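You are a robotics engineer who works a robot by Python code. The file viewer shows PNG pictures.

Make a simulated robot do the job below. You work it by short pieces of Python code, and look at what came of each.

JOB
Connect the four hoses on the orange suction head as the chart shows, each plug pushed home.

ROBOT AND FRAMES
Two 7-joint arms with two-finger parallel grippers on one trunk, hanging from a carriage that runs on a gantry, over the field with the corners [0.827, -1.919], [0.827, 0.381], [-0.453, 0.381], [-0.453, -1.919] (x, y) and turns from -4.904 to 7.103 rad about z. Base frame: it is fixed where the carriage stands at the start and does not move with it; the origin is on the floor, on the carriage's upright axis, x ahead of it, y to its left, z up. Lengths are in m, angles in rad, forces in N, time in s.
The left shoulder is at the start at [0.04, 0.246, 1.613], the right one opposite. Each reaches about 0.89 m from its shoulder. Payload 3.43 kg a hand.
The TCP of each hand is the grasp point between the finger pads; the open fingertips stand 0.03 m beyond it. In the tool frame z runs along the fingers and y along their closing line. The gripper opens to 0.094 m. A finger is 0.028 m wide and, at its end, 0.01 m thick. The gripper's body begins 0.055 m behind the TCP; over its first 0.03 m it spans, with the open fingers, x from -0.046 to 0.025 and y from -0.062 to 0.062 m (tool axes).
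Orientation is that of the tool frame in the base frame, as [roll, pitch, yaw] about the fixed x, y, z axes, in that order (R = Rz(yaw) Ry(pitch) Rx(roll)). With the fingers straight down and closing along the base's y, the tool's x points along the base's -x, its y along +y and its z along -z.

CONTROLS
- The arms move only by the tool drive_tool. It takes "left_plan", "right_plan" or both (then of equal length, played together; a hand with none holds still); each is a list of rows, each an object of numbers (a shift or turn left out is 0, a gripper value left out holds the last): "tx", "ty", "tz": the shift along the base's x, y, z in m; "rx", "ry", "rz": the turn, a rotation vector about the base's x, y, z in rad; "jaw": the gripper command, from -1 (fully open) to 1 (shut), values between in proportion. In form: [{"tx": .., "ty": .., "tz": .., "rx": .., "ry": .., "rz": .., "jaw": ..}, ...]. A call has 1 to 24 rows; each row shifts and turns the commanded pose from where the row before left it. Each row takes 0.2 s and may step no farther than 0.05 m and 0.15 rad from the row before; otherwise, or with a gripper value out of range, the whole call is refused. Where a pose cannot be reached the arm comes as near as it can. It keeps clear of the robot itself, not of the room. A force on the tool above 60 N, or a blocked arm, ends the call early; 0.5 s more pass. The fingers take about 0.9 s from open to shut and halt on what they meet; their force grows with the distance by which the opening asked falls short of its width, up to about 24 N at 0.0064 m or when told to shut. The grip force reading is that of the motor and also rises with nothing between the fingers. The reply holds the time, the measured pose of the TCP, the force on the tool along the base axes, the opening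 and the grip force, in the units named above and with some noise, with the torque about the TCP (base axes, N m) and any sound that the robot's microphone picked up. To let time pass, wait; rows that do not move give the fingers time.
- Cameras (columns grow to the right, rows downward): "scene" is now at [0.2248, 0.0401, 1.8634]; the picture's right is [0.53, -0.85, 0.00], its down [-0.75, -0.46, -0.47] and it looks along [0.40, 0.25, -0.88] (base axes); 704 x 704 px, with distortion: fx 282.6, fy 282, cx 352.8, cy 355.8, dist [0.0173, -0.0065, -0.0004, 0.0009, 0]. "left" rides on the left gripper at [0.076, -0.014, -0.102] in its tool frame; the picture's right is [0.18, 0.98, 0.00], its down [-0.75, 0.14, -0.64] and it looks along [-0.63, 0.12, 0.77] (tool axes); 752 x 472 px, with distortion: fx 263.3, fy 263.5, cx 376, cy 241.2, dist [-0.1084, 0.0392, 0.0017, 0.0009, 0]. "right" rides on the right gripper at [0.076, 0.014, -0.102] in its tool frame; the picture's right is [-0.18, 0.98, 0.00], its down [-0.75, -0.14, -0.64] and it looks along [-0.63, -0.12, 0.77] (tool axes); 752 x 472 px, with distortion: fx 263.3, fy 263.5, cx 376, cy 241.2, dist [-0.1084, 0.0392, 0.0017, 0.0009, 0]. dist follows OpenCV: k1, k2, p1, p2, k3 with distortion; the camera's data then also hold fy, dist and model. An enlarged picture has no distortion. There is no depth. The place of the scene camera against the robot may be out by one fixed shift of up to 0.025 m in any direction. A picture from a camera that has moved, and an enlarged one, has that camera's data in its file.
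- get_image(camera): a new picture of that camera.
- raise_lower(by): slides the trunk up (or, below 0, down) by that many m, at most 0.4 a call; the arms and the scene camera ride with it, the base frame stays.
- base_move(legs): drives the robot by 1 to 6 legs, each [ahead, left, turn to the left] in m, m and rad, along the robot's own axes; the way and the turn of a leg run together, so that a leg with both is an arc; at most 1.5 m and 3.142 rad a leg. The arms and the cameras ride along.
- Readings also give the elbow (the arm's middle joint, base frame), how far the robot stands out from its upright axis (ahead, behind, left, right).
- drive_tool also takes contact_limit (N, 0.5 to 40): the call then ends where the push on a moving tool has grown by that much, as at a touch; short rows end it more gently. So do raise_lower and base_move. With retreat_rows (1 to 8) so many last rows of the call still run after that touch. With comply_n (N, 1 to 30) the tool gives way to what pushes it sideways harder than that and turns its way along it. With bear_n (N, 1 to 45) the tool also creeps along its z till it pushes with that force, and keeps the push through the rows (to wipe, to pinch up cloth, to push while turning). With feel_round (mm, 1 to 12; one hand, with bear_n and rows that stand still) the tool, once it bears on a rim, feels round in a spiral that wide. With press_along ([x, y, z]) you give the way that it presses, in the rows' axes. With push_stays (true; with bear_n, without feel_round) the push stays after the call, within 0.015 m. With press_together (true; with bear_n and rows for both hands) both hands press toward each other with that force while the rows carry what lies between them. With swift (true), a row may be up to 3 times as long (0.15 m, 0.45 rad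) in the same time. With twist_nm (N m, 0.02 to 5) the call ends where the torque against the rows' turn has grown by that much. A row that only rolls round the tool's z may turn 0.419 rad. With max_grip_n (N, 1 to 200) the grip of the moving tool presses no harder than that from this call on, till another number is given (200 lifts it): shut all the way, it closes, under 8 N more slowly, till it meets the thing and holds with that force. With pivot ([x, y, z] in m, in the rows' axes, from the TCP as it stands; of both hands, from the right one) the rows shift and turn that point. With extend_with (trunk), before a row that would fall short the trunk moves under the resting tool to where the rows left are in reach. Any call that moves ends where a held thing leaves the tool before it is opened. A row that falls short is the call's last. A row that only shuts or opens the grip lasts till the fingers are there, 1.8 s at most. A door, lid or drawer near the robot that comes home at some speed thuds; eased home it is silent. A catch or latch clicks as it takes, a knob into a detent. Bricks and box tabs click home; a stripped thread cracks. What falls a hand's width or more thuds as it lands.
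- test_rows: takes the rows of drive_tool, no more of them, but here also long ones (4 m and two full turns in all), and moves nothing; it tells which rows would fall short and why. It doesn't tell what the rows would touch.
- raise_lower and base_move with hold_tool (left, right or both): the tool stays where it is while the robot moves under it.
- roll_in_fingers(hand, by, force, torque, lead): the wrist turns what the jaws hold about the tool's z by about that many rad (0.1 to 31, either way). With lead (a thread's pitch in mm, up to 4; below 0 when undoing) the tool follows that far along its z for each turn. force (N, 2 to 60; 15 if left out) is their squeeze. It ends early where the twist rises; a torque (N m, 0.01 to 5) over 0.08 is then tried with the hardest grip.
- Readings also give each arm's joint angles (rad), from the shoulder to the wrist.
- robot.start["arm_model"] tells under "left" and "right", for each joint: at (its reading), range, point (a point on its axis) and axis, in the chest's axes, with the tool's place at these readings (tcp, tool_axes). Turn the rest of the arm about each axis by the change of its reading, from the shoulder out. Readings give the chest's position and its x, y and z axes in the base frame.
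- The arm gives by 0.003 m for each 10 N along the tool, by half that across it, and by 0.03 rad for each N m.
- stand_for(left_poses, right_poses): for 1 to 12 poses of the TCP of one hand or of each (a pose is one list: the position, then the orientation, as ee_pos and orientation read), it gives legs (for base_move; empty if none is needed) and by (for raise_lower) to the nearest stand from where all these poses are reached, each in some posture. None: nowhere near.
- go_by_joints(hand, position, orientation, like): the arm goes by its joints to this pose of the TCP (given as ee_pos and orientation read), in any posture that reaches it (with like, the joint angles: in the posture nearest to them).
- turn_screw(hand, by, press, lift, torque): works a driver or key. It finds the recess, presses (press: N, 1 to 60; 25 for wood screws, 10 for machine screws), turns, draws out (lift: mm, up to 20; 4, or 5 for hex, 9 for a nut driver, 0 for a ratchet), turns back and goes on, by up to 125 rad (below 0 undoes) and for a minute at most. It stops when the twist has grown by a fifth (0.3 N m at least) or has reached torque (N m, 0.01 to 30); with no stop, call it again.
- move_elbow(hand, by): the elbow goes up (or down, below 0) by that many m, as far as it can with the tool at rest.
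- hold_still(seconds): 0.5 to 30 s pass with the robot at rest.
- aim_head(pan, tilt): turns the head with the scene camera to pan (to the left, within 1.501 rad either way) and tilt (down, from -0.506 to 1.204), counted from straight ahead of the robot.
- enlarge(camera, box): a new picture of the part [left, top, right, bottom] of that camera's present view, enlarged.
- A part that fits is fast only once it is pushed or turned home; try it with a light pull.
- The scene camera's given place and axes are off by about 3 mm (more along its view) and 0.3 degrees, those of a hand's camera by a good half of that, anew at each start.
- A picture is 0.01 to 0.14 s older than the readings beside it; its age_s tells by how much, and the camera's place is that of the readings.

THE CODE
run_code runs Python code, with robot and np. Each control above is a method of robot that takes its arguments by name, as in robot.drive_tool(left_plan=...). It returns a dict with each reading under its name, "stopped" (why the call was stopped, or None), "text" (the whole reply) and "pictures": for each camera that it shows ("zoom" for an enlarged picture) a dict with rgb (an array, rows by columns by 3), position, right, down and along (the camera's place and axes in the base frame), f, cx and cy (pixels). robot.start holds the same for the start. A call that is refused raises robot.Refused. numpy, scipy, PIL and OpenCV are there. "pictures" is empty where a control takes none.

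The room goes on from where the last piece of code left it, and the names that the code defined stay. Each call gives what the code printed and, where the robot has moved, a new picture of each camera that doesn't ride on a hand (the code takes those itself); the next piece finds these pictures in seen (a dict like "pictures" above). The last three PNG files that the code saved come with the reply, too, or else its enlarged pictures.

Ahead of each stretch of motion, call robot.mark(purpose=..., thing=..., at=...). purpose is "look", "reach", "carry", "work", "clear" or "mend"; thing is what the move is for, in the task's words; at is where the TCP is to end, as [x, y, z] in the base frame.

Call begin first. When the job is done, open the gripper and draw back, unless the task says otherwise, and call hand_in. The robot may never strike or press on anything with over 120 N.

Request:
begin()

```text
The code runs in /workdir/runs/start0.
time: 0.0
left_ee_pos: [0.2281, 0.2251, 1.1866]
left_orientation: [-3.14, 0.001, 3.142]
left_ft_force: [-0.3, 0.0, 0.2]
left_ft_torque: [-0.01, 0.03, 0.0]
left_width: 0.094
left_grip_force: 0.1
left_joint angles: [-0.6, 0.122, -0.134, 2.429, 0.096, -1.82, 0.086]
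left_elbow: [-0.1262, 0.2826, 1.3181]
right_ee_pos: [0.4995, -0.0735, 1.2146]
right_orientation: [3.142, 0.001, 3.141]
right_ft_force: [-0.6, -0.4, 0.0]
right_ft_torque: [-0.02, 0.05, 0.01]
right_width: 0.094
right_grip_force: 0.0
right_joint angles: [0.333, -0.086, -0.401, 1.595, 0.15, -1.937, 0.265]
right_elbow: [0.1789, -0.2061, 1.3056]
trunk travel left (down, up): [-0.766, 0.015]
robot x, y, heading: [-0.0005, -0.0008, 0.001]
stands out: [0.547, 0.195, 0.341, 0.308]
chest position: [-0.0001, -0.0003, 1.613]
chest axes: [[1.0, 0.0, 0.0], [0.0, 1.0, 0.0], [0.0, 0.0, 1.0]]
head pan, tilt: [0.555, 1.08]
at 0 s; pictures: scene
```

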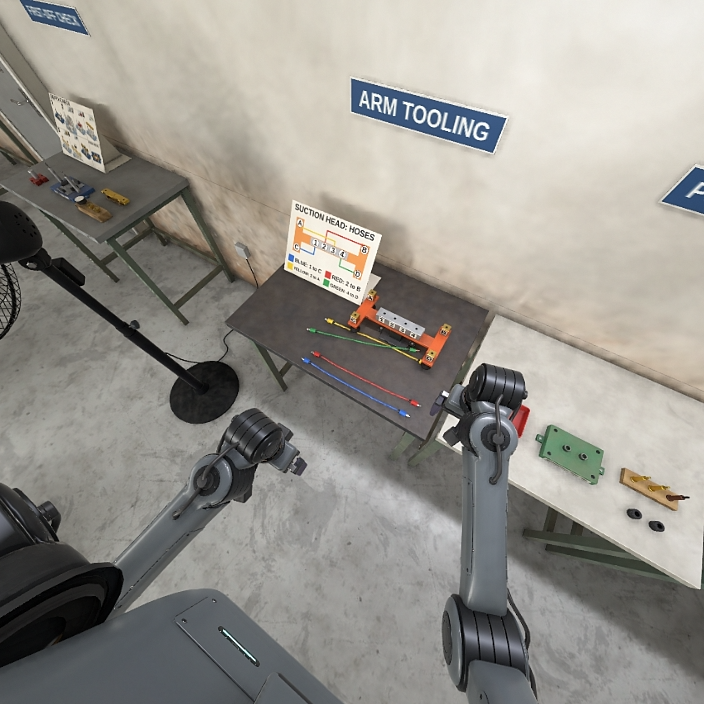

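```python
print(robot.start.keys())
p=robot.start['pictures']['scene']
print({k:v for k,v in p.items() if k!='rgb'})
r=robot.enlarge(camera='scene', box=[275,190,395,310])
r=robot.enlarge(camera='scene', box=[340,275,460,395])
r=robot.enlarge(camera='scene', box=[290,290,440,440])
print(r['text'])
print(robot.start['arm_model'])
```

```text
dict_keys(['stopped', 'text', 'time', 'left_ee_pos', 'left_orientation', 'left_ft_force', 'left_ft_torque', 'left_width', 'left_grip_force', 'left_joint angles', 'left_elbow', 'right_ee_pos', 'right_orientation', 'right_ft_force', 'right_ft_torque', 'right_width', 'right_grip_force', 'right_joint angles', 'right_elbow', 'trunk travel left (down, up)', 'robot x, y, heading', 'stands out', 'chest position', 'chest axes', 'head pan, tilt', 'pictures', 'arm_model'])
{'position': array([0.2248, 0.0401, 1.8634]), 'right': array([ 0.5266, -0.8501,  0.    ]), 'down': array([-0.7499, -0.4645, -0.4711]), 'along': array([ 0.4005,  0.2481, -0.8821]), 'f': 282.6, 'cx': 352.8, 'cy': 355.8, 'fy': 282.0, 'dist': array([ 0.0173, -0.0065, -0.0004,  0.0009,  0.    ]), 'model': 'radial', 'age_s': 0.124}
4.69 times; it has an f, cx and cy of its own
{'left': {'at': [-0.60057, 0.12147, -0.13369, 2.42985, 0.09634, -1.82003, 0.08535], 'range': [[-1.15192, 2.96706], [-0.40143, 2.56563], [-2.56563, 2.56563], [0.03491, 2.51327], [-1.46608, 1.46608], [-2.00713, 2.00713], [-3.00197, 3.00197]], 'point': [[0.04, 0.1732, 0.0], [0.04, 0.2462, 0.0], [-0.017, 0.2585, -0.0832], [-0.1248, 0.2831, -0.2954], [0.1526, 0.232, -0.2562], [0.2281, 0.2255, -0.2369], [0.2281, 0.2255, -0.2919]], 'axis': [[0.0, -1.0, 0.0], [0.825, 0.0, -0.5652], [0.561, -0.1212, 0.8189], [-0.1779, -0.9838, -0.0238], [-0.2457, 0.021, 0.9691], [-0.0854, -0.9963, 0.0], [0.0001, -0.0001, 1.0]], 'slides':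 [False, False, False, False, False, False, False], 'tcp': [0.2281, 0.2255, -0.4269], 'tool_axes': [[-1.0, 0.0001, 0.0001], [0.0001, 1.0, 0.0001], [-0.0001, 0.0001, -1.0]]}, 'right': {'at': [0.33266, -0.085, -0.4009, 1.59506, 0.1501, -1.93749, 0.26581], 'range': [[-1.15192, 2.96706], [-0.40143, 2.56563], [-2.56563, 2.56563], [0.03491, 2.51327], [-1.46608, 1.46608], [-2.00713, 2.00713], [-3.00197, 3.00197]], 'point': [[0.04, -0.1732, 0.0], [0.04, -0.2462, 0.0], [0.0731, -0.2376, -0.0957], [0.1771, -0.2053, -0.3087], [0.4289, -0.0929, -0.2375], [0.4993, -0.0737, -0.2095], [0.4993, -0.0737, -0.2645]], 'axis': [[0.0, -1.0, 0.0], [-0.9452, 0.0, -0.3265], [0.3253, 0.0849, -0.9418], [0.3944, -0.9174, 0.0536], [0.3461, 0.0943, -0.9335], [0.2628, -0.9649, 0.0], [0.0001, 0.0001, -1.0]], 'slides': [False, False, False, False, False, False, False], 'tcp': [0.4993, -0.0737, -0.3995], 'tool_axes': [[-1.0, -0.0001, -0.0001], [-0.0001, 1.0, 0.0001], [0.0001, 0.0001, -1.0]]}}
at 0 s; pictures: 002_zoom.png, 003_zoom.png, 004_zoom.png
```

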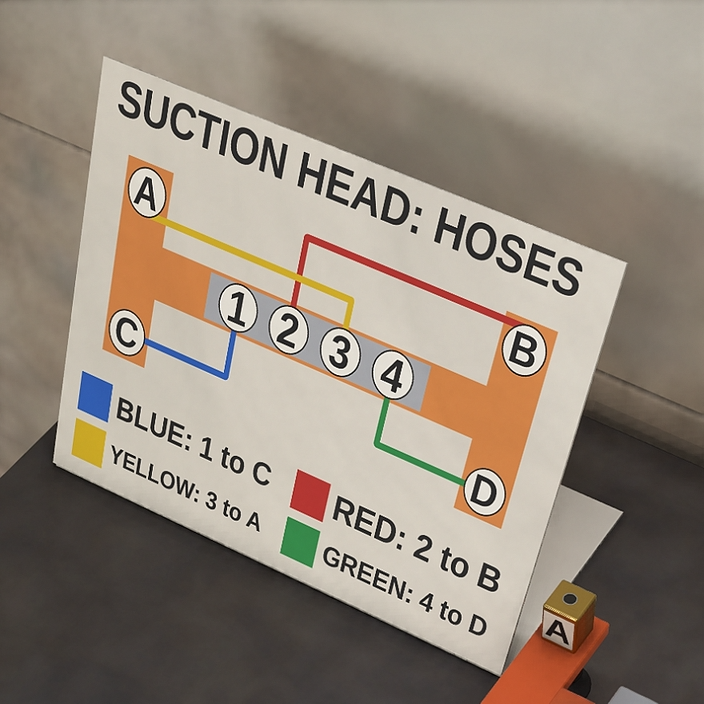

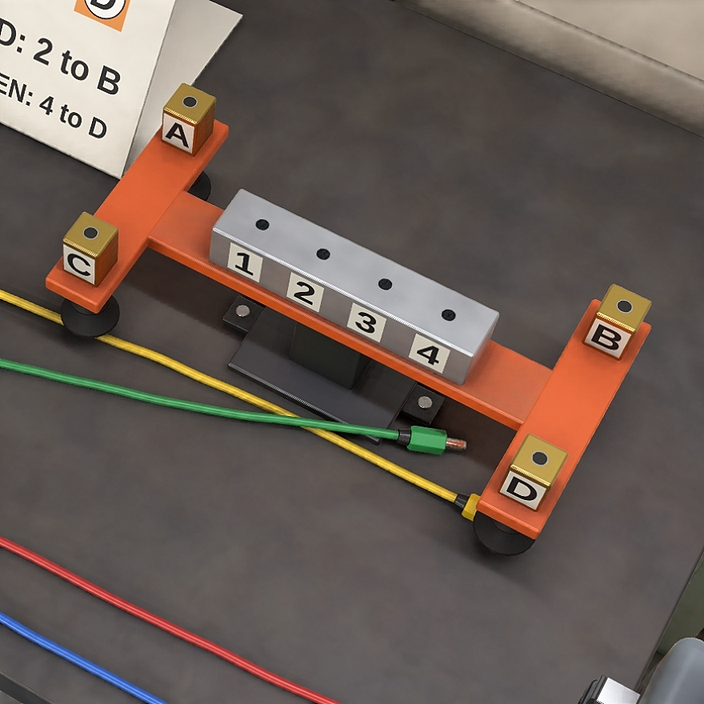

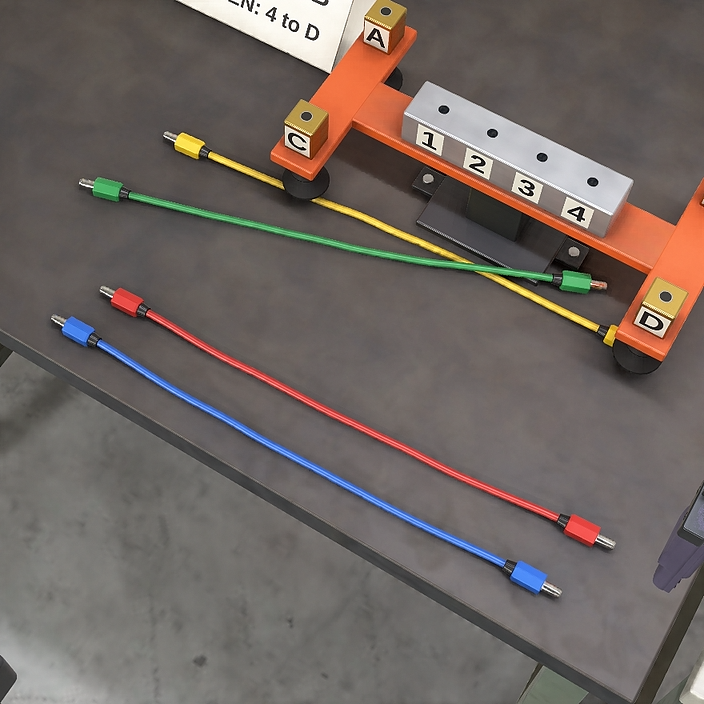

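```python
import cv2, pickle
from PIL import Image
from scipy.spatial.transform import Rotation as Rot
def save(p,name,scale=1):
    im=Image.fromarray(p['rgb'] if isinstance(p,dict) else p)
    if scale!=1: im=im.resize((int(im.width*scale),int(im.height*scale)),Image.LANCZOS)
    im.save(name)
L0=robot.get_image(camera='left')['pictures']['left']
R0=robot.get_image(camera='right')['pictures']['right']
S0=robot.get_image(camera='scene')['pictures']['scene']
save(L0,'L0.png',1.5);save(R0,'R0.png',1.5);save(S0,'S0.png',1.5)
for p in (L0,R0): print({k:v for k,v in p.items() if k!='rgb'})
```

```text
{'position': array([0.1515, 0.2114, 1.2909]), 'right': array([-0.1856,  0.9826, -0.0014]), 'down': array([0.7534, 0.1432, 0.6418]), 'along': array([ 0.6308,  0.118 , -0.7669]), 'f': 263.3, 'cx': 376.0, 'cy': 241.2, 'fy': 263.5, 'dist': array([-0.1084,  0.0392,  0.0017,  0.0009,  0.    ]), 'model': 'radial', 'age_s': 0.104}
{'position': array([ 0.4211, -0.059 ,  1.3158]), 'right': array([1.840e-01, 9.829e-01, 3.000e-04]), 'down': array([ 0.7544, -0.1414,  0.641 ]), 'along': array([ 0.63  , -0.1178, -0.7675]), 'f': 263.3, 'cx': 376.0, 'cy': 241.2, 'fy': 263.5, 'dist': array([-0.1084,  0.0392,  0.0017,  0.0009,  0.    ]), 'model': 'radial', 'age_s': 0.099}
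at 0 s; pictures: L0.png, R0.png, S0.png
```

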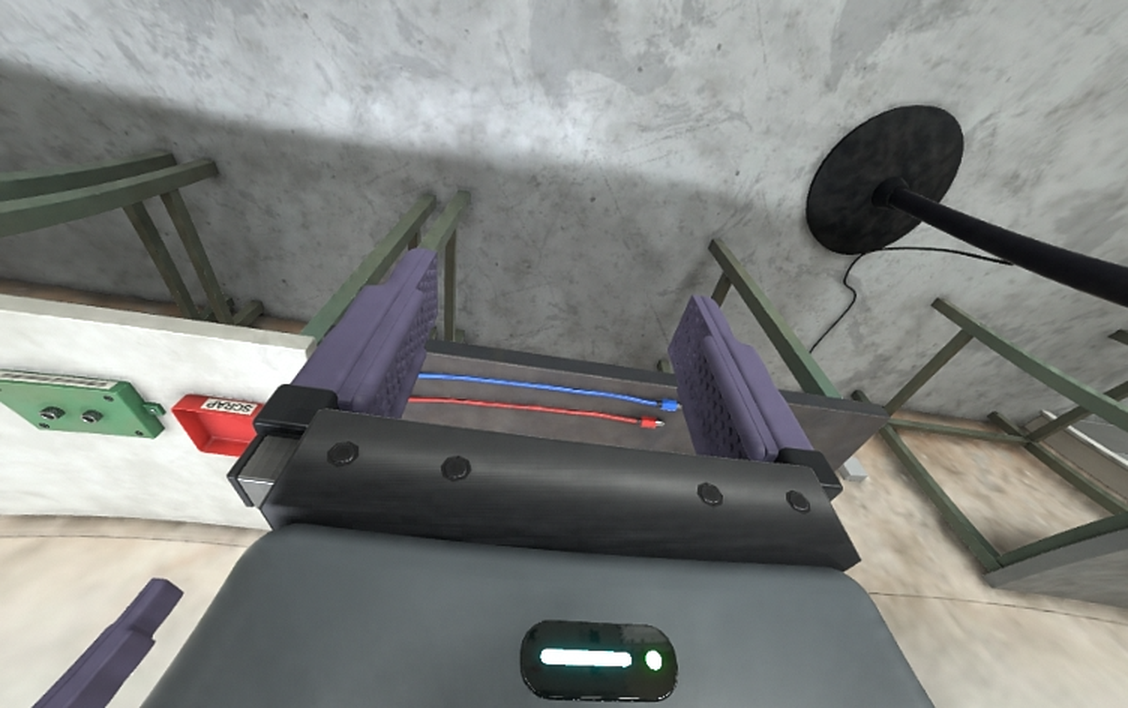

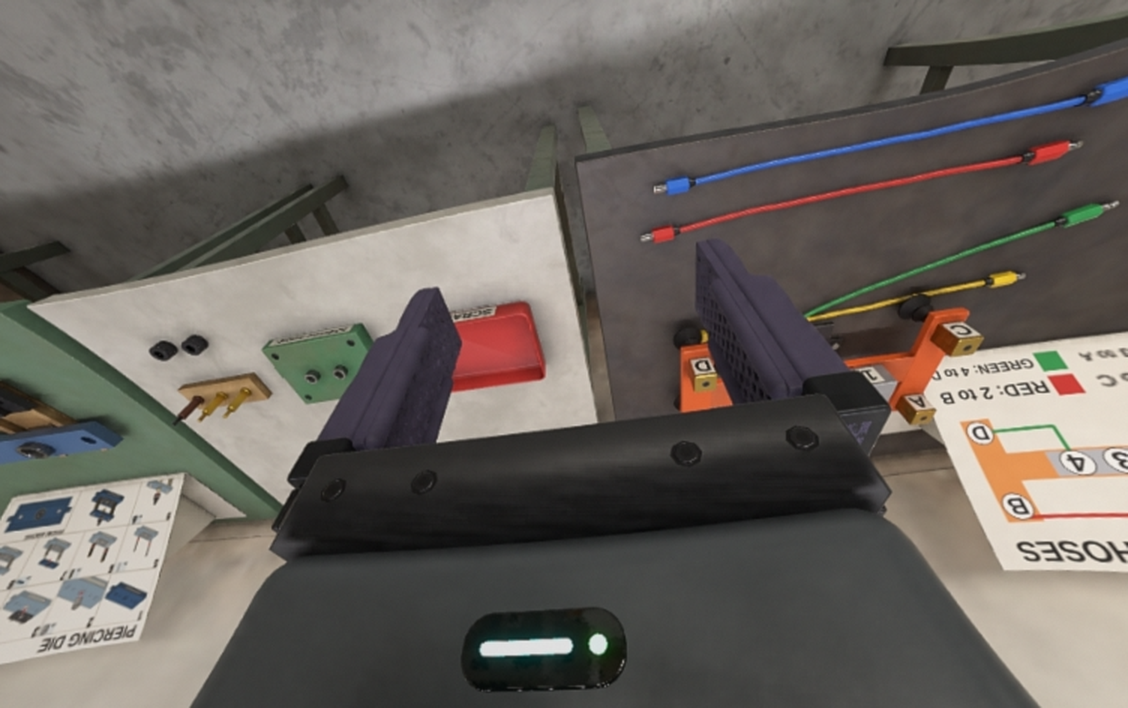

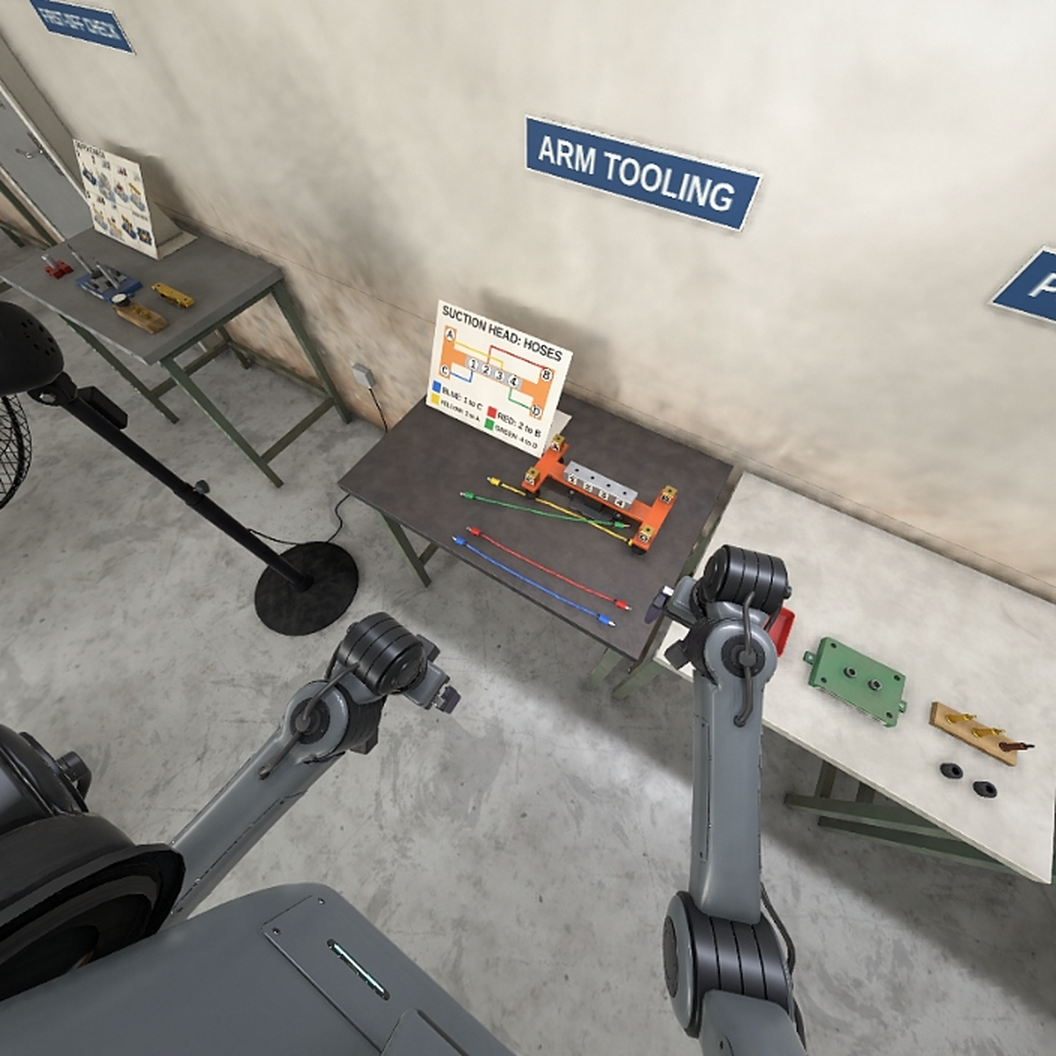

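```python
def ray(p,u,v):
    if p.get('dist') is not None and np.any(np.array(p['dist'])!=0):
        K=np.array([[p['f'],0,p['cx']],[0,p.get('fy',p['f']),p['cy']],[0,0,1]])
        xy=cv2.undistortPointsIter(np.array([[[u,v]]],float),K,np.array(p['dist']),None,None,(3,100,1e-9))[0,0]
    else:
        xy=np.array([(u-p['cx'])/p['f'],(v-p['cy'])/p.get('fy',p['f'])])
    d=xy[0]*np.array(p['right'])+xy[1]*np.array(p['down'])+np.array(p['along'])
    return np.array(p['position'],float),d/np.linalg.norm(d)
def proj(p,X):
    X=np.atleast_2d(X)-np.array(p['position'])
    c=np.stack([X@p['right'],X@p['down'],X@p['along']],1)
    K=np.array([[p['f'],0,p['cx']],[0,p.get('fy',p['f']),p['cy']],[0,0,1]])
    dist=np.array(p['dist']) if p.get('dist') is not None else np.zeros(5)
    return cv2.projectPoints(c,np.zeros(3),np.zeros(3),K,dist)[0][:,0]
def onz(p,u,v,z):
    o,d=ray(p,u,v); return o+d*(z-o[2])/d[2]
def tri(*obs):
    A=np.zeros((3,3));b=np.zeros(3);rs=[]
    for p,u,v in obs:
        o,d=ray(p,u,v);M=np.eye(3)-np.outer(d,d);A+=M;b+=M@o;rs.append((o,M))
    X=np.linalg.solve(A,b)
    return X,[round(float(np.linalg.norm(M@(X-o))),4) for o,M in rs]
def zoom(cam,box):
    return robot.enlarge(camera=cam,box=[int(b) for b in box])['pictures']['zoom']
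np.set_printoptions(precision=4,suppress=True)
SZ1=zoom('scene',[340,275,460,395]); SZ2=zoom('scene',[290,290,440,440])
RZ1=zoom('right',[410,90,530,290]);RZ2=zoom('right',[600,40,752,290]);LZ1=zoom('left',[400,240,480,310])
save(RZ1,'RZ1.png');save(RZ2,'RZ2.png');save(LZ1,'LZ1.png')
for p in (SZ1,RZ1,RZ2,LZ1): print(p['rgb'].shape,{k:v for k,v in p.items() if k!='rgb'})
```

```text
(704, 704, 3) {'position': array([0.2248, 0.0401, 1.8634]), 'right': array([ 0.5266, -0.8501,  0.    ]), 'down': array([-0.7499, -0.4645, -0.4711]), 'along': array([ 0.4005,  0.2481, -0.8821]), 'f': 1656.2, 'cx': 76.4, 'cy': 473.6, 'age_s': 0.124}
(472, 752, 3) {'position': array([ 0.4211, -0.059 ,  1.3158]), 'right': array([0.184 , 0.9829, 0.0003]), 'down': array([ 0.7544, -0.1414,  0.641 ]), 'along': array([ 0.63  , -0.1178, -0.7675]), 'f': 586.9, 'cx': 155.3, 'cy': 359.2, 'age_s': 0.099}
(472, 752, 3) {'position': array([ 0.4211, -0.059 ,  1.3158]), 'right': array([0.184 , 0.9829, 0.0003]), 'down': array([ 0.7544, -0.1414,  0.641 ]), 'along': array([ 0.63  , -0.1178, -0.7675]), 'f': 460.1, 'cx': 17.7, 'cy': 381.2, 'age_s': 0.099}
(472, 752, 3) {'position': array([0.1515, 0.2114, 1.2909]), 'right': array([-0.1856,  0.9826, -0.0014]), 'down': array([0.7534, 0.1432, 0.6418]), 'along': array([ 0.6308,  0.118 , -0.7669]), 'f': 1737.3, 'cx': -53.7, 'cy': 8.7, 'age_s': 0.104}
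at 0 s; pictures: RZ1.png, RZ2.png, LZ1.png
```

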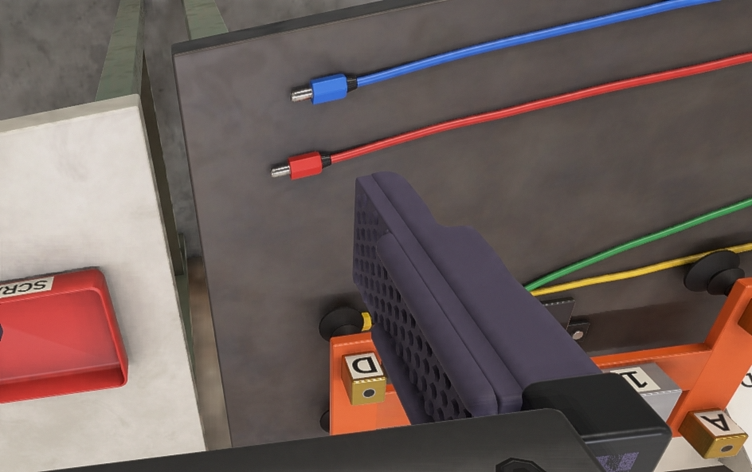

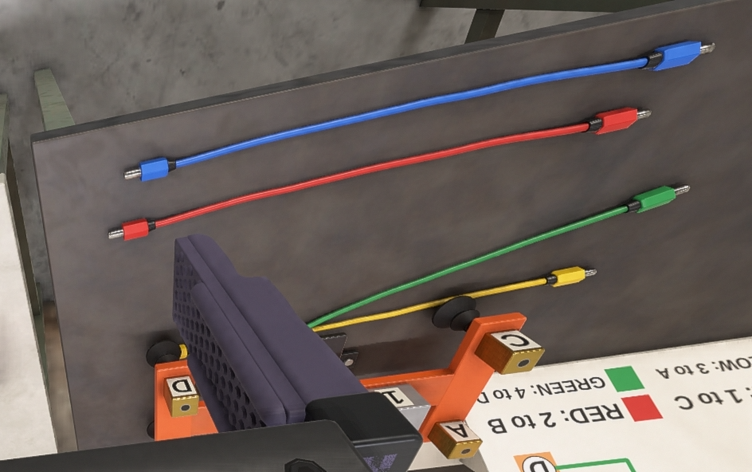

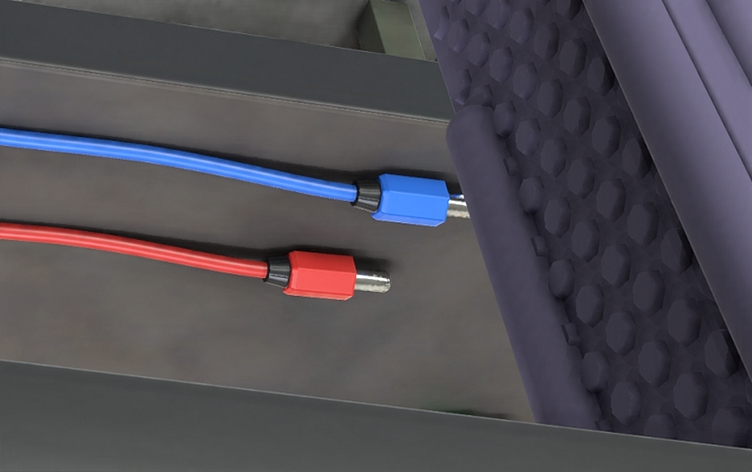

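```python
print('redL body',tri((SZ2,127,302),(RZ2,616,120),(LZ1,321,276)))
print('redL body hands',tri((RZ2,616,120),(LZ1,321,276)))
print('blueL body',tri((SZ2,79,331),(RZ2,678,55),(LZ1,412,200)))
print('blueL hands',tri((RZ2,678,55),(LZ1,412,200)))
print('redR',tri((SZ2,582,531),(RZ1,305,165)))
print('blueR',tri((SZ2,529,577),(RZ1,329,88)))
print('greenL',tri((SZ2,108,189),(RZ2,656,198)))
print('yelL',tri((SZ2,189,145),(RZ2,568,276)))
print('D',tri((SZ1,541,458),(RZ1,369.5,393)))
print('A',tri((SZ1,190,102),(RZ1,727,449),(RZ2,464,451)))
print('C',tri((SZ1,90,233),(RZ2,524,363)))
```

```text
redL body (array([0.6039, 0.4416, 0.8625]), [0.0069, 0.0057, 0.0045])
redL body hands (array([0.5961, 0.4325, 0.8691]), [0.0011, 0.0011])
blueL body (array([0.5597, 0.4603, 0.8628]), [0.0066, 0.0052, 0.0044])
blueL hands (array([0.5529, 0.4513, 0.869 ]), [0.0006, 0.0006])
redR (array([0.6296, 0.0261, 0.8499]), [0.0049, 0.0049])
blueR (array([0.5689, 0.0434, 0.864 ]), [0.005, 0.005])
greenL (array([0.6931, 0.5339, 0.852 ]), [0.0058, 0.0058])
yelL (array([0.775 , 0.5012, 0.8473]), [0.0055, 0.0055])
D (array([0.805 , 0.0579, 0.941 ]), [0.0042, 0.0042])
A (array([0.9319, 0.3889, 0.9482]), [0.0056, 0.0031, 0.0028])
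C (array([0.7957, 0.387 , 0.9515]), [0.0046, 0.0046])
at 0 s; pictures: none, as the robot has not moved
```

```python
from scipy.optimize import least_squares
obs={'redL':[(SZ2,127,302),(RZ2,616,120),(LZ1,321,276)],
'blueL':[(SZ2,79,331),(RZ2,678,55),(LZ1,412,200)],
'redR':[(SZ2,582,531),(RZ1,305,165)],'blueR':[(SZ2,529,577),(RZ1,329,88)],
'greenL':[(SZ2,108,189),(RZ2,656,198)],'yelL':[(SZ2,189,145),(RZ2,568,276)],
'D':[(SZ1,541,458),(RZ1,369.5,393)],'A':[(SZ1,190,102),(RZ1,727,449),(RZ2,464,451)],'C':[(SZ1,90,233),(RZ2,524,363)]}
def sh(p,s):
    q=dict(p);q['position']=np.array(p['position'])+s;return q
def res(s,pr=False):
    out=[];zs=[]
    for k,o in obs.items():
        oo=[(sh(p,s) if (p is SZ1 or p is SZ2) else p,u,v) for p,u,v in o]
        X,e=tri(*oo)
        for p,u,v in oo:
            a,d=ray(p,u,v); out+=list(np.cross(d,X-a))
        if pr: print(k,X,e)
        if k in('redL','blueL','redR','blueR','greenL','yelL'): zs.append(X[2])
    out+=list(0.3*(np.array(zs)-np.mean(zs)))
    return np.array(out+list(0.03*s))
s=least_squares(res,np.zeros(3)).x;print(s);res(s,True)
SS=s
```

```text
[-0.0016 -0.0026 -0.0245]
redL [0.5958 0.4324 0.8692] [0.0004, 0.0011, 0.0012]
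blueL [0.5525 0.4507 0.8695] [0.0004, 0.0005, 0.0009]
redR [0.6165 0.0233 0.8673] [0.0002, 0.0002]
blueR [0.5625 0.0413 0.8683] [0.0001, 0.0001]
greenL [0.6782 0.5118 0.8678] [0.0007, 0.0007]
yelL [0.7561 0.4792 0.8648] [0.0005, 0.0005]
D [0.774  0.0516 0.9681] [0.0003, 0.0003]
A [0.9042 0.3681 0.9654] [0.0004, 0.0008, 0.0009]
C [0.7745 0.3683 0.9664] [0.0003, 0.0003]
at 0 s; pictures: none, as the robot has not moved
```

```python
a=sh(SZ1,SS);b=sh(SZ2,SS);s0=sh(S0,SS)
for k,uv in dict(A=(190,102),B=(625,306),C=(90,233),D=(541,458),p1=(262,224),p2=(323,254),p3=(385,284),p4=(448,315)).items():
    print(k,onz(a,*uv,0.966))
print('blockD corners',[onz(a,*uv,0.966) for uv in [(528,434),(567,452),(553,484),(514,466)]])
print('manifold',[onz(a,*uv,0.966) for uv in [(243,189),(499,313),(472,357),(213,229)]])
pl=dict(blueL=[(53,318),(66,324),(92,338),(100,343)],blueR=[(561,594),(543,585),(514,570),(505,565)],redL=[(100,289),(113,295),(139,309),(148,314)],redR=[(614,545),(597,538),(568,524),(558,519)],
 greenL=[(80,183),(95,186),(122,192),(130,194)],greenR=[(607,286),(591,284),(562,280),(553,278)],yelL=[(164,135),(177,140),(201,151),(209,155)],yelR=[(606,333),(598,329)])
for k,v in pl.items(): print(k,[onz(b,*uv,0.868) for uv in v])
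print('table',[onz(s0,*(np.array(uv)/1.5),0.86) for uv in [(338,484),(640,660),(733,466),(425,398)]])
print('chart',[onz(s0,*(np.array(uv)/1.5),0.86) for uv in [(426,403),(541,457),(571,416)]])
Z=zoom('scene',[395,330,445,380]);save(Z,'a.png')
Z2=zoom('scene',[295,340,335,380]);save(Z2,'b.png')
Z3=zoom('scene',[385,390,430,430]);save(Z3,'c.png')
```

```text
A [0.9033 0.368  0.966 ]
B [0.9041 0.0516 0.966 ]
C [0.7744 0.3685 0.966 ]
D [0.7755 0.0514 0.966 ]
p1 [0.8394 0.2773 0.966 ]
p2 [0.8392 0.2325 0.966 ]
p3 [0.8393 0.1881 0.966 ]
p4 [0.8391 0.1437 0.966 ]
blockD corners [array([0.7866, 0.0649, 0.966 ]), array([0.7876, 0.0398, 0.966 ]), array([0.7631, 0.038 , 0.966 ]), array([0.762 , 0.0629, 0.966 ])]
manifold [array([0.8578, 0.3016, 0.966 ]), array([0.8574, 0.117 , 0.966 ]), array([0.8187, 0.1174, 0.966 ]), array([0.8192, 0.3024, 0.966 ])]
blueL [array([0.5512, 0.4763, 0.868 ]), array([0.5524, 0.4638, 0.868 ]), array([0.5532, 0.438 , 0.868 ]), array([0.5529, 0.4297, 0.868 ])]
blueR [array([0.5636, 0.0152, 0.868 ]), array([0.5627, 0.0296, 0.868 ]), array([0.5615, 0.0534, 0.868 ]), array([0.5614, 0.0609, 0.868 ])]
redL [array([0.5941, 0.4593, 0.868 ]), array([0.5951, 0.4467, 0.868 ]), array([0.5957, 0.4206, 0.868 ]), array([0.5957, 0.4116, 0.868 ])]
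redR [array([ 0.6188, -0.0022,  0.868 ]), array([0.617 , 0.0112, 0.868 ]), array([0.6154, 0.0349, 0.868 ]), array([0.615 , 0.0432, 0.868 ])]
greenL [array([0.6711, 0.5363, 0.868 ]), array([0.6755, 0.5233, 0.868 ]), array([0.6828, 0.4996, 0.868 ]), array([0.6848, 0.4925, 0.868 ])]
greenR [array([0.8203, 0.0995, 0.868 ]), array([0.815 , 0.1118, 0.868 ]), array([0.8056, 0.1342, 0.868 ]), array([0.8034, 0.1415, 0.868 ])]
yelL [array([0.7521, 0.5028, 0.868 ]), array([0.7537, 0.4898, 0.868 ]), array([0.7551, 0.4651, 0.868 ]), array([0.7553, 0.4567, 0.868 ])]
yelR [array([0.7797, 0.0811, 0.868 ]), array([0.7795, 0.0883, 0.868 ])]
table [array([0.5208, 0.8484, 0.86  ]), array([ 0.5242, -0.0695,  0.86  ]), array([ 1.1592, -0.065 ,  0.86  ]), array([0.9075, 0.8477, 0.86  ])]
chart [array([0.8923, 0.8317, 0.86  ]), array([0.9002, 0.4167, 0.86  ]), array([1.0839, 0.4199, 0.86  ])]
at 0 s; pictures: a.png, b.png, c.png
```

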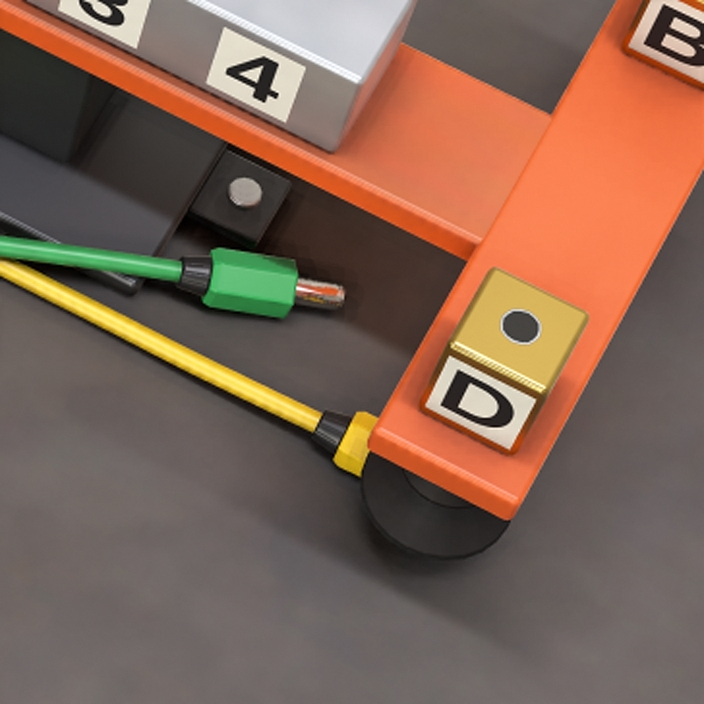

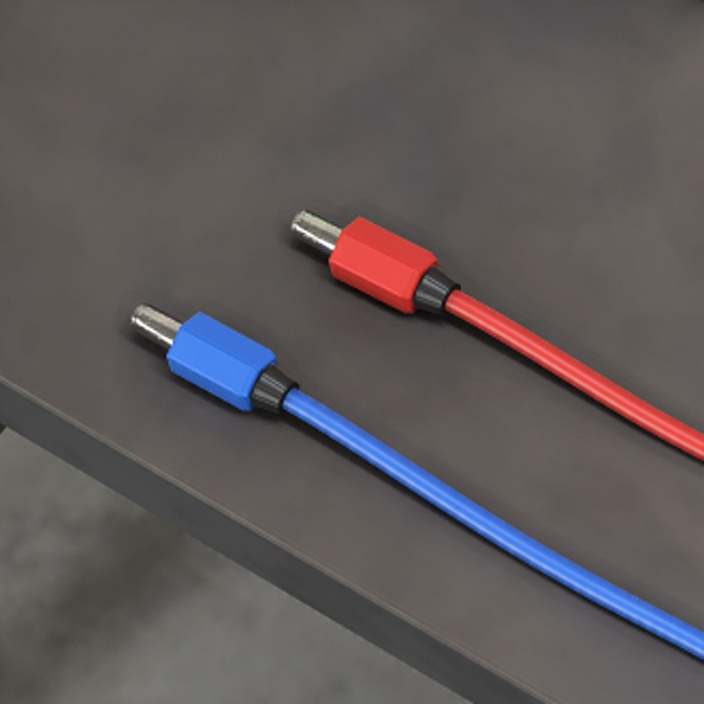

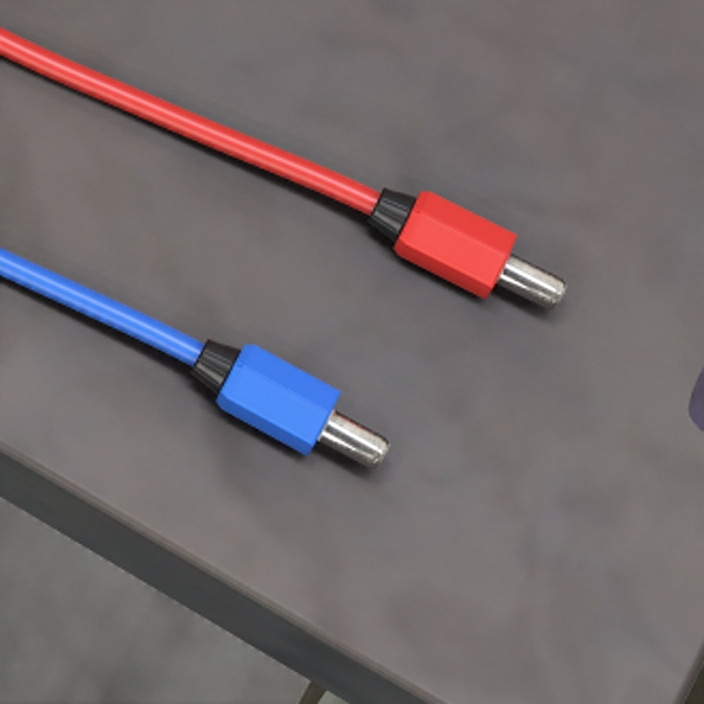

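```python
Z=zoom('scene',[420,350,540,470]);save(Z,'a.png')
Z2=zoom('left',[0,350,160,472]);save(Z2,'b.png')
Z3=zoom('right',[420,140,620,300]);save(Z3,'c.png')
```

```text
at 0 s; pictures: a.png, b.png, c.png
```

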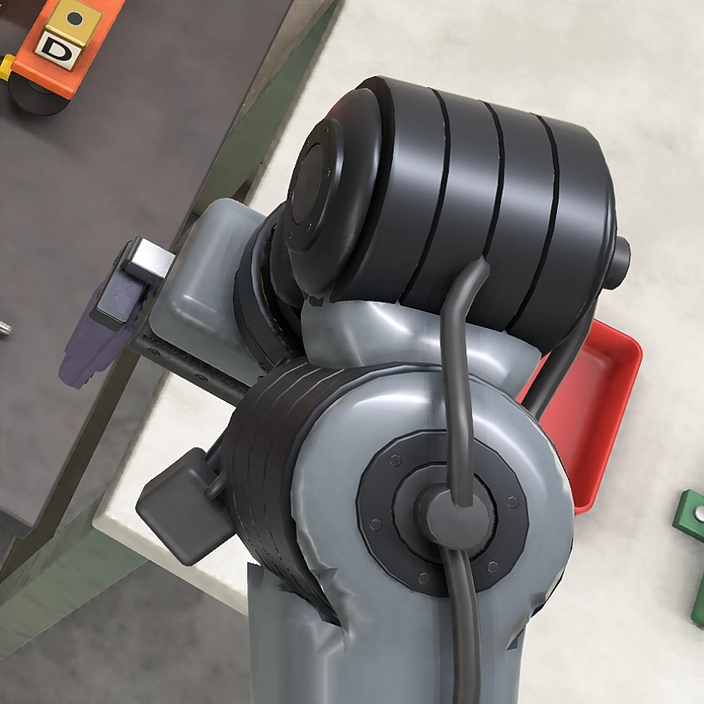

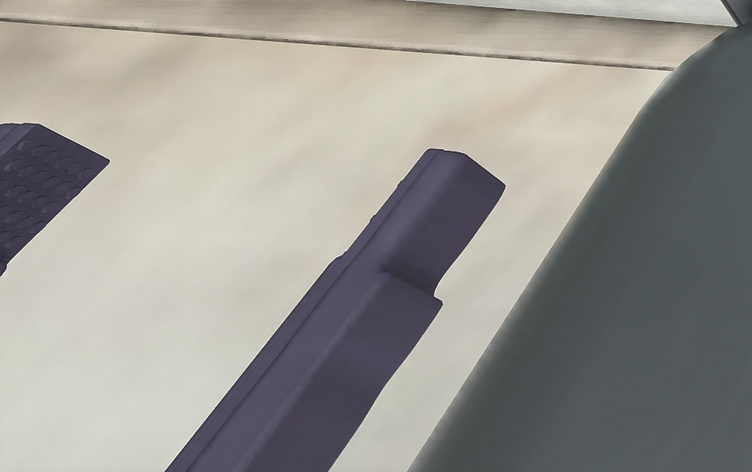

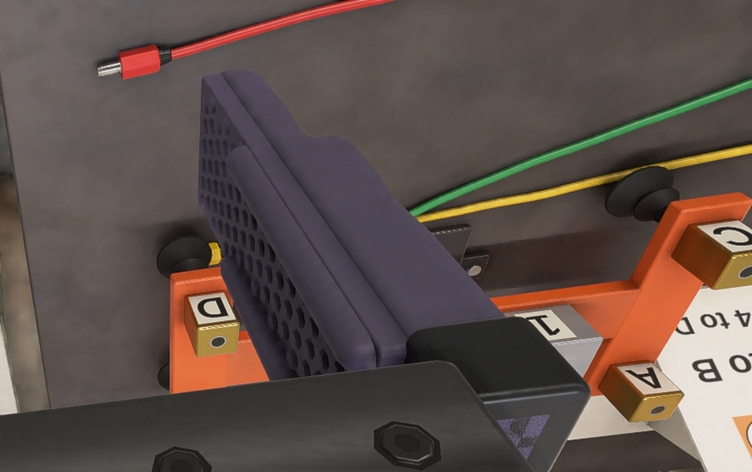

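```python
st=robot.start
def Rof(o): return Rot.from_euler('xyz',o).as_matrix()
def totool(p,pos,R):
    q=dict(p)
    q['position']=R.T@(np.array(p['position'])-pos)
    for k in('right','down','along'): q[k]=R.T@np.array(p[k])
    return q
Rr=Rof(st['right_orientation']);pr=np.array(st['right_ee_pos'])
q=totool(Z3,pr,Rr);print(q['position'],q['along'])
def ony(p,u,v,y):
    o,d=ray(p,u,v); return o+d*(y-o[1])/d[1]
for uv in [(202,78),(198,203),(228,153),(222,262),(345,365)]: print(uv,ony(q,*uv,0.047))
AM=st['arm_model']
def fk(side,qs,chest):
    m=AM[side];R=np.eye(3);t=np.zeros(3);pts=[];axs=[]
    for i in range(7):
        a=np.array(m['axis'][i],float);a/=np.linalg.norm(a);p=np.array(m['point'][i])
        pts.append(R@p+t+chest);axs.append(R@a)
        Ri=Rot.from_rotvec(a*(qs[i]-m['at'][i])).as_matrix()
        t=t+R@(p-Ri@p);R=R@Ri
    return R@np.array(m['tcp'])+t+chest,R@np.array(m['tool_axes']).T,np.array(pts),np.array(axs)
def ik(side,pos,R,chest,q0,w=0.003):
    lo,hi=np.array(AM[side]['range']).T
    q0=np.clip(q0,lo+1e-3,hi-1e-3)
    def f(x):
        p,Rx,_,_=fk(side,x,chest)
        return np.r_[p-pos,0.3*Rot.from_matrix(Rx@R.T).as_rotvec(),w*(x-q0)]
    r=least_squares(f,q0,bounds=(lo,hi));e=f(r.x)
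    return r.x,np.linalg.norm(e[:3]),np.linalg.norm(e[3:6])/0.3
print(fk('left',st['left_joint angles'],np.array(st['chest position']))[:2])
# frame for a plug with tip direction d, tool leaning a; hand side n (unit, normal to d); camera on the tip side
def toolR(d,n,a):
    d=np.array(d,float);d/=np.linalg.norm(d);n=np.array(n,float);n=n-d*(n@d);n/=np.linalg.norm(n)
    z=-n*np.cos(a)+d*np.sin(a); x=d*np.cos(a)+n*np.sin(a)
    return np.stack([x,np.cross(z,x),z],1)
def az(deg): return np.array([np.cos(np.radians(deg)),np.sin(np.radians(deg)),0])
SOCK=dict(A=[0.9037,0.368,0.966],B=[0.9041,0.0516,0.966],C=[0.7745,0.3684,0.966],D=[0.775,0.0515,0.966],p1=[0.8393,0.2773,0.966],p2=[0.8393,0.2326,0.966],p3=[0.8393,0.188,0.966],p4=[0.8393,0.1435,0.966])
SOCK={k:np.array(v) for k,v in SOCK.items()}
al=np.radians(30)
for chest in ([0.2,0.21,1.45],[0.25,0.21,1.4],[0.2,0.21,1.35],[0.3,0.21,1.45]):
    chest=np.array(chest);print('chest',chest)
    for side,name,P,R in [('left','gRed',[0.595,0.43,0.868],toolR([0,1,0],[0,0,1],al)),('right','gRed',[0.616,0.026,0.868],toolR([0,-1,0],[0,0,1],al)),
        ('left','gYel',[0.754,0.475,0.868],toolR([0,1,0],[0,0,1],al))]+[(s,k,SOCK[k]+[0,0,0.016],toolR([0,0,-1],az(ph),al)) for s,k,ph in [('left','p2',165),('right','B',-130),('left','A',135),('right','p3',-170),('left','p4',160),('right','D',-130),('left','C',130),('right','p1',-160)]]:
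        pos=np.array(P)-0.021*R[:,2]
        x,e1,e2=ik(side,pos,R,chest,np.array([0.2,0.3,0,1.6,0,-1,0]))
        print(side,name,np.round(x,2),round(e1,4),round(e2,3),'elbow',np.round(fk(side,x,chest)[2][3],2))
```

```text
[ 0.0783  0.0144 -0.1013] [-0.6293 -0.1171  0.7682]
(202, 78) [0.0213 0.047  0.0186]
(198, 203) [-0.0042  0.047   0.0184]
(228, 153) [0.0157 0.047  0.0021]
(222, 262) [-0.0061  0.047   0.0017]
(345, 365) [ 0.0136  0.047  -0.0436]
(array([0.2281, 0.2252, 1.1859]), array([[-1.    ,  0.0003, -0.0004],
       [ 0.0003,  1.    ,  0.0006],
       [ 0.0004,  0.0006, -1.    ]]))
chest [0.2  0.21 1.45]
left gRed [ 0.17  0.29 -0.64  1.49 -0.5  -1.78 -0.49] 0.0 0.0 elbow [0.32 0.54 1.13]
right gRed [ 0.26  0.21 -0.69  1.38 -0.49 -1.79 -0.47] 0.0 0.0 elbow [ 0.35 -0.09  1.13]
left gYel [ 0.6   0.19 -0.67  0.86 -0.43 -1.51 -0.69] 0.0001 0.0 elbow [0.45 0.5  1.19]
left p2 [ 0.17 -0.11 -0.38  1.36  0.15 -0.5  -0.04] 0.0 0.0 elbow [0.33 0.41 1.12]
right B [ 0.68  0.14  0.14  0.61 -0.97 -0.36 -0.25] 0.0002 0.0 elbow [ 0.47 -0.09  1.21]
left A [ 0.58  0.14  0.08  0.79 -0.88 -0.35 -0.12] 0.0001 0.0 elbow [0.45 0.5  1.19]
right p3 [ 0.18 -0.14 -0.42  1.33  0.29 -0.49 -0.05] 0.0 0.0 elbow [0.33 0.02 1.13]
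left p4 [ 0.25 -0.22 -0.46  1.19  0.19 -0.46 -0.08] 0.0 0.0 elbow [0.35 0.37 1.14]
right D [ 0.18  0.31 -0.05  1.39 -0.96 -0.27  0.2 ] 0.0 0.0 elbow [ 0.33 -0.14  1.14]
left C [ 0.18  0.31 -0.05  1.4  -0.96 -0.27  0.21] 0.0 0.0 elbow [0.33 0.56 1.14]
right p1 [ 0.25 -0.22 -0.46  1.19  0.19 -0.45 -0.08] 0.0 0.0 elbow [0.35 0.05 1.14]
chest [0.25 0.21 1.4 ]
left gRed [ 0.01  0.32 -0.57  1.79 -0.48 -1.95 -0.55] 0.0 0.0 elbow [0.32 0.55 1.07]
right gRed [ 0.09  0.24 -0.62  1.69 -0.48 -1.97 -0.52] 0.0 0.0 elbow [ 0.35 -0.1   1.07]
left gYel [ 0.39  0.25 -0.49  1.3  -0.55 -1.77 -0.66] 0.0 0.0 elbow [0.44 0.52 1.1 ]
left p2 [ 0.05 -0.04 -0.48  1.66  0.25 -0.67 -0.06] 0.0 0.0 elbow [0.33 0.43 1.06]
right B [ 0.44  0.23  0.01  1.17 -1.05 -0.38  0.17] 0.0 0.0 elbow [ 0.46 -0.11  1.12]
left A [ 0.38  0.21  0.02  1.27 -0.96 -0.42  0.2 ] 0.0 0.0 elbow [0.44 0.53 1.1 ]
right p3 [ 0.06 -0.07 -0.52  1.64  0.41 -0.65 -0.11] 0.0 0.0 elbow [0.34 0.   1.07]
left p4 [ 0.13 -0.15 -0.59  1.51  0.3  -0.63 -0.1 ] 0.0 0.0 elbow [0.36 0.39 1.07]
right D [ 0.04  0.44 -0.08  1.73 -0.95 -0.29  0.44] 0.0 0.0 elbow [ 0.33 -0.18  1.09]
left C [ 0.04  0.44 -0.08  1.73 -0.95 -0.29  0.44] 0.0 0.0 elbow [0.33 0.6  1.09]
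right p1 [ 0.13 -0.15 -0.59  1.51  0.31 -0.63 -0.1 ] 0.0 0.0 elbow [0.36 0.03 1.07]
chest [0.2  0.21 1.35]
left gRed [ 0.18  0.38 -0.7   1.81 -0.03 -2.01 -0.91] 0.0033 0.011 elbow [0.32 0.56 1.04]
right gRed [ 0.26  0.3  -0.76  1.7  -0.02 -2.01 -0.89] 0.0056 0.018 elbow [ 0.35 -0.12  1.04]
left gYel [ 0.52  0.19 -0.43  1.22 -0.56 -1.83 -0.74] 0.0 0.0 elbow [0.43 0.51 1.07]
left p2 [ 0.21 -0.06 -0.45  1.62  0.2  -0.78 -0.02] 0.0 0.0 elbow [0.34 0.42 1.03]
right B [ 0.63  0.19  0.08  1.01 -1.11 -0.47  0.14] 0.0 0.0 elbow [ 0.46 -0.1   1.1 ]
left A [ 0.56  0.17  0.08  1.13 -1.03 -0.51  0.19] 0.0 0.0 elbow [0.44 0.51 1.08]
right p3 [ 0.22 -0.08 -0.51  1.59  0.39 -0.77 -0.07] 0.0 0.0 elbow [0.34 0.01 1.03]
left p4 [ 0.28 -0.17 -0.55  1.47  0.26 -0.74 -0.06] 0.0 0.0 elbow [0.36 0.38 1.04]
right D [ 0.22  0.41 -0.07  1.66 -1.06 -0.35  0.53] 0.0 0.0 elbow [ 0.34 -0.17  1.05]
left C [ 0.22  0.41 -0.07  1.66 -1.06 -0.34  0.53] 0.0 0.0 elbow [0.34 0.59 1.05]
right p1 [ 0.28 -0.17 -0.55  1.46  0.26 -0.74 -0.06] 0.0 0.0 elbow [0.36 0.04 1.04]
chest [0.3  0.21 1.45]
left gRed [-0.04  0.4  -0.69  1.75 -0.48 -1.83 -0.39] 0.0 0.0 elbow [0.35 0.57 1.13]
right gRed [ 0.04  0.31 -0.74  1.66 -0.47 -1.86 -0.38] 0.0 0.0 elbow [ 0.38 -0.12  1.12]
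left gYel [ 0.29  0.3  -0.58  1.33 -0.53 -1.69 -0.58] 0.0 0.0 elbow [0.46 0.54 1.14]
left p2 [-0.09 -0.03 -0.49  1.66  0.27 -0.53 -0.09] 0.0 0.0 elbow [0.34 0.43 1.11]
right B [ 0.28  0.27 -0.03  1.26 -0.98 -0.29  0.14] 0.0 0.0 elbow [ 0.46 -0.13  1.14]
left A [ 0.22  0.25 -0.03  1.35 -0.88 -0.33  0.17] 0.0 0.0 elbow [0.44 0.54 1.14]
right p3 [-0.09 -0.07 -0.53  1.64  0.41 -0.51 -0.13] 0.0 0.0 elbow [0.34 0.   1.11]
left p4 [-0.01 -0.14 -0.6   1.52  0.32 -0.5  -0.14] 0.0 0.0 elbow [0.36 0.39 1.12]
right D [-0.13  0.45 -0.09  1.75 -0.83 -0.22  0.32] 0.0 0.0 elbow [ 0.33 -0.18  1.14]
left C [-0.13  0.45 -0.09  1.75 -0.83 -0.22  0.32] 0.0 0.0 elbow [0.33 0.6  1.14]
right p1 [-0.01 -0.14 -0.61  1.52  0.33 -0.5  -0.14] 0.0 0.0 elbow [0.36 0.03 1.12]
at 0 s; pictures: none, as the robot has not moved
```

```python
print('fan base',onz(s0,204,392,0.02))
robot.mark(purpose='reach',thing='red hose',at=[0.5,0.435,1.03])
r=robot.base_move(legs=[[0.27,0.21,0]]);print(r['stopped'])
r=robot.raise_lower(by=-0.15);print(r['stopped'])
r=robot.aim_head(pan=0,tilt=1.15);print(r['text'])
last=r
```

```text
fan base [0.2773 1.2629 0.02  ]
None
None
time: 6.2
left_ee_pos: [0.499, 0.4357, 1.0362]
left_orientation: [-3.14, 0.001, 3.14]
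left_ft_force: [-0.6, 1.0, -0.6]
left_ft_torque: [-0.03, 0.02, -0.03]
left_width: 0.094
left_grip_force: 0.1
left_joint angles: [-0.6, 0.12, -0.133, 2.429, 0.096, -1.819, 0.086]
left_elbow: [0.1474, 0.4942, 1.1676]
right_ee_pos: [0.7697, 0.1365, 1.0652]
right_orientation: [3.142, 0.001, 3.139]
right_ft_force: [-0.4, 0.1, 0.5]
right_ft_torque: [-0.03, -0.03, 0.01]
right_width: 0.094
right_grip_force: 0.1
right_joint angles: [0.333, -0.084, -0.403, 1.595, 0.154, -1.937, 0.265]
right_elbow: [0.45, 0.0067, 1.1559]
trunk travel left (down, up): [-0.616, 0.165]
robot x, y, heading: [0.2694, 0.2128, -0.0]
stands out: [0.547, 0.195, 0.341, 0.308]
chest position: [0.27, 0.2113, 1.4626]
chest axes: [[1.0, -0.0015, 0.0], [0.0015, 1.0, 0.0], [0.0, 0.0, 1.0]]
head pan, tilt: [0.0, 1.15]
at 6 s; pictures: scene
```

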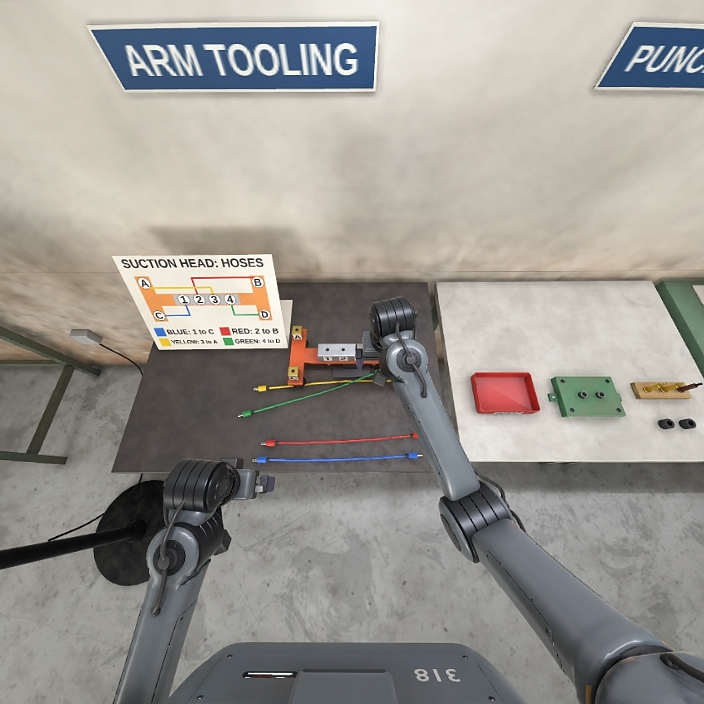

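```python
def snap(cam): return robot.get_image(camera=cam)['pictures'][cam]
L1=snap('left');R1=snap('right');S1=snap('scene')
save(L1,'a.png',1.4);save(R1,'b.png',1.4)
S1a=zoom('scene',[275,305,385,415]);save(S1a,'c.png')
S1b=zoom('scene',[225,370,335,480]);S1c=zoom('scene',[350,390,460,500])
print({k:v for k,v in S1a.items() if k!='rgb'})
```

```text
{'position': array([0.4999, 0.2102, 1.7086]), 'right': array([-0.002, -1.   ,  0.   ]), 'down': array([-0.9125,  0.0018, -0.409 ]), 'along': array([ 0.409 , -0.0008, -0.9125]), 'f': 1806.4, 'cx': 497.6, 'cy': 325.0, 'age_s': 0.12}
at 6 s; pictures: a.png, b.png, c.png
```

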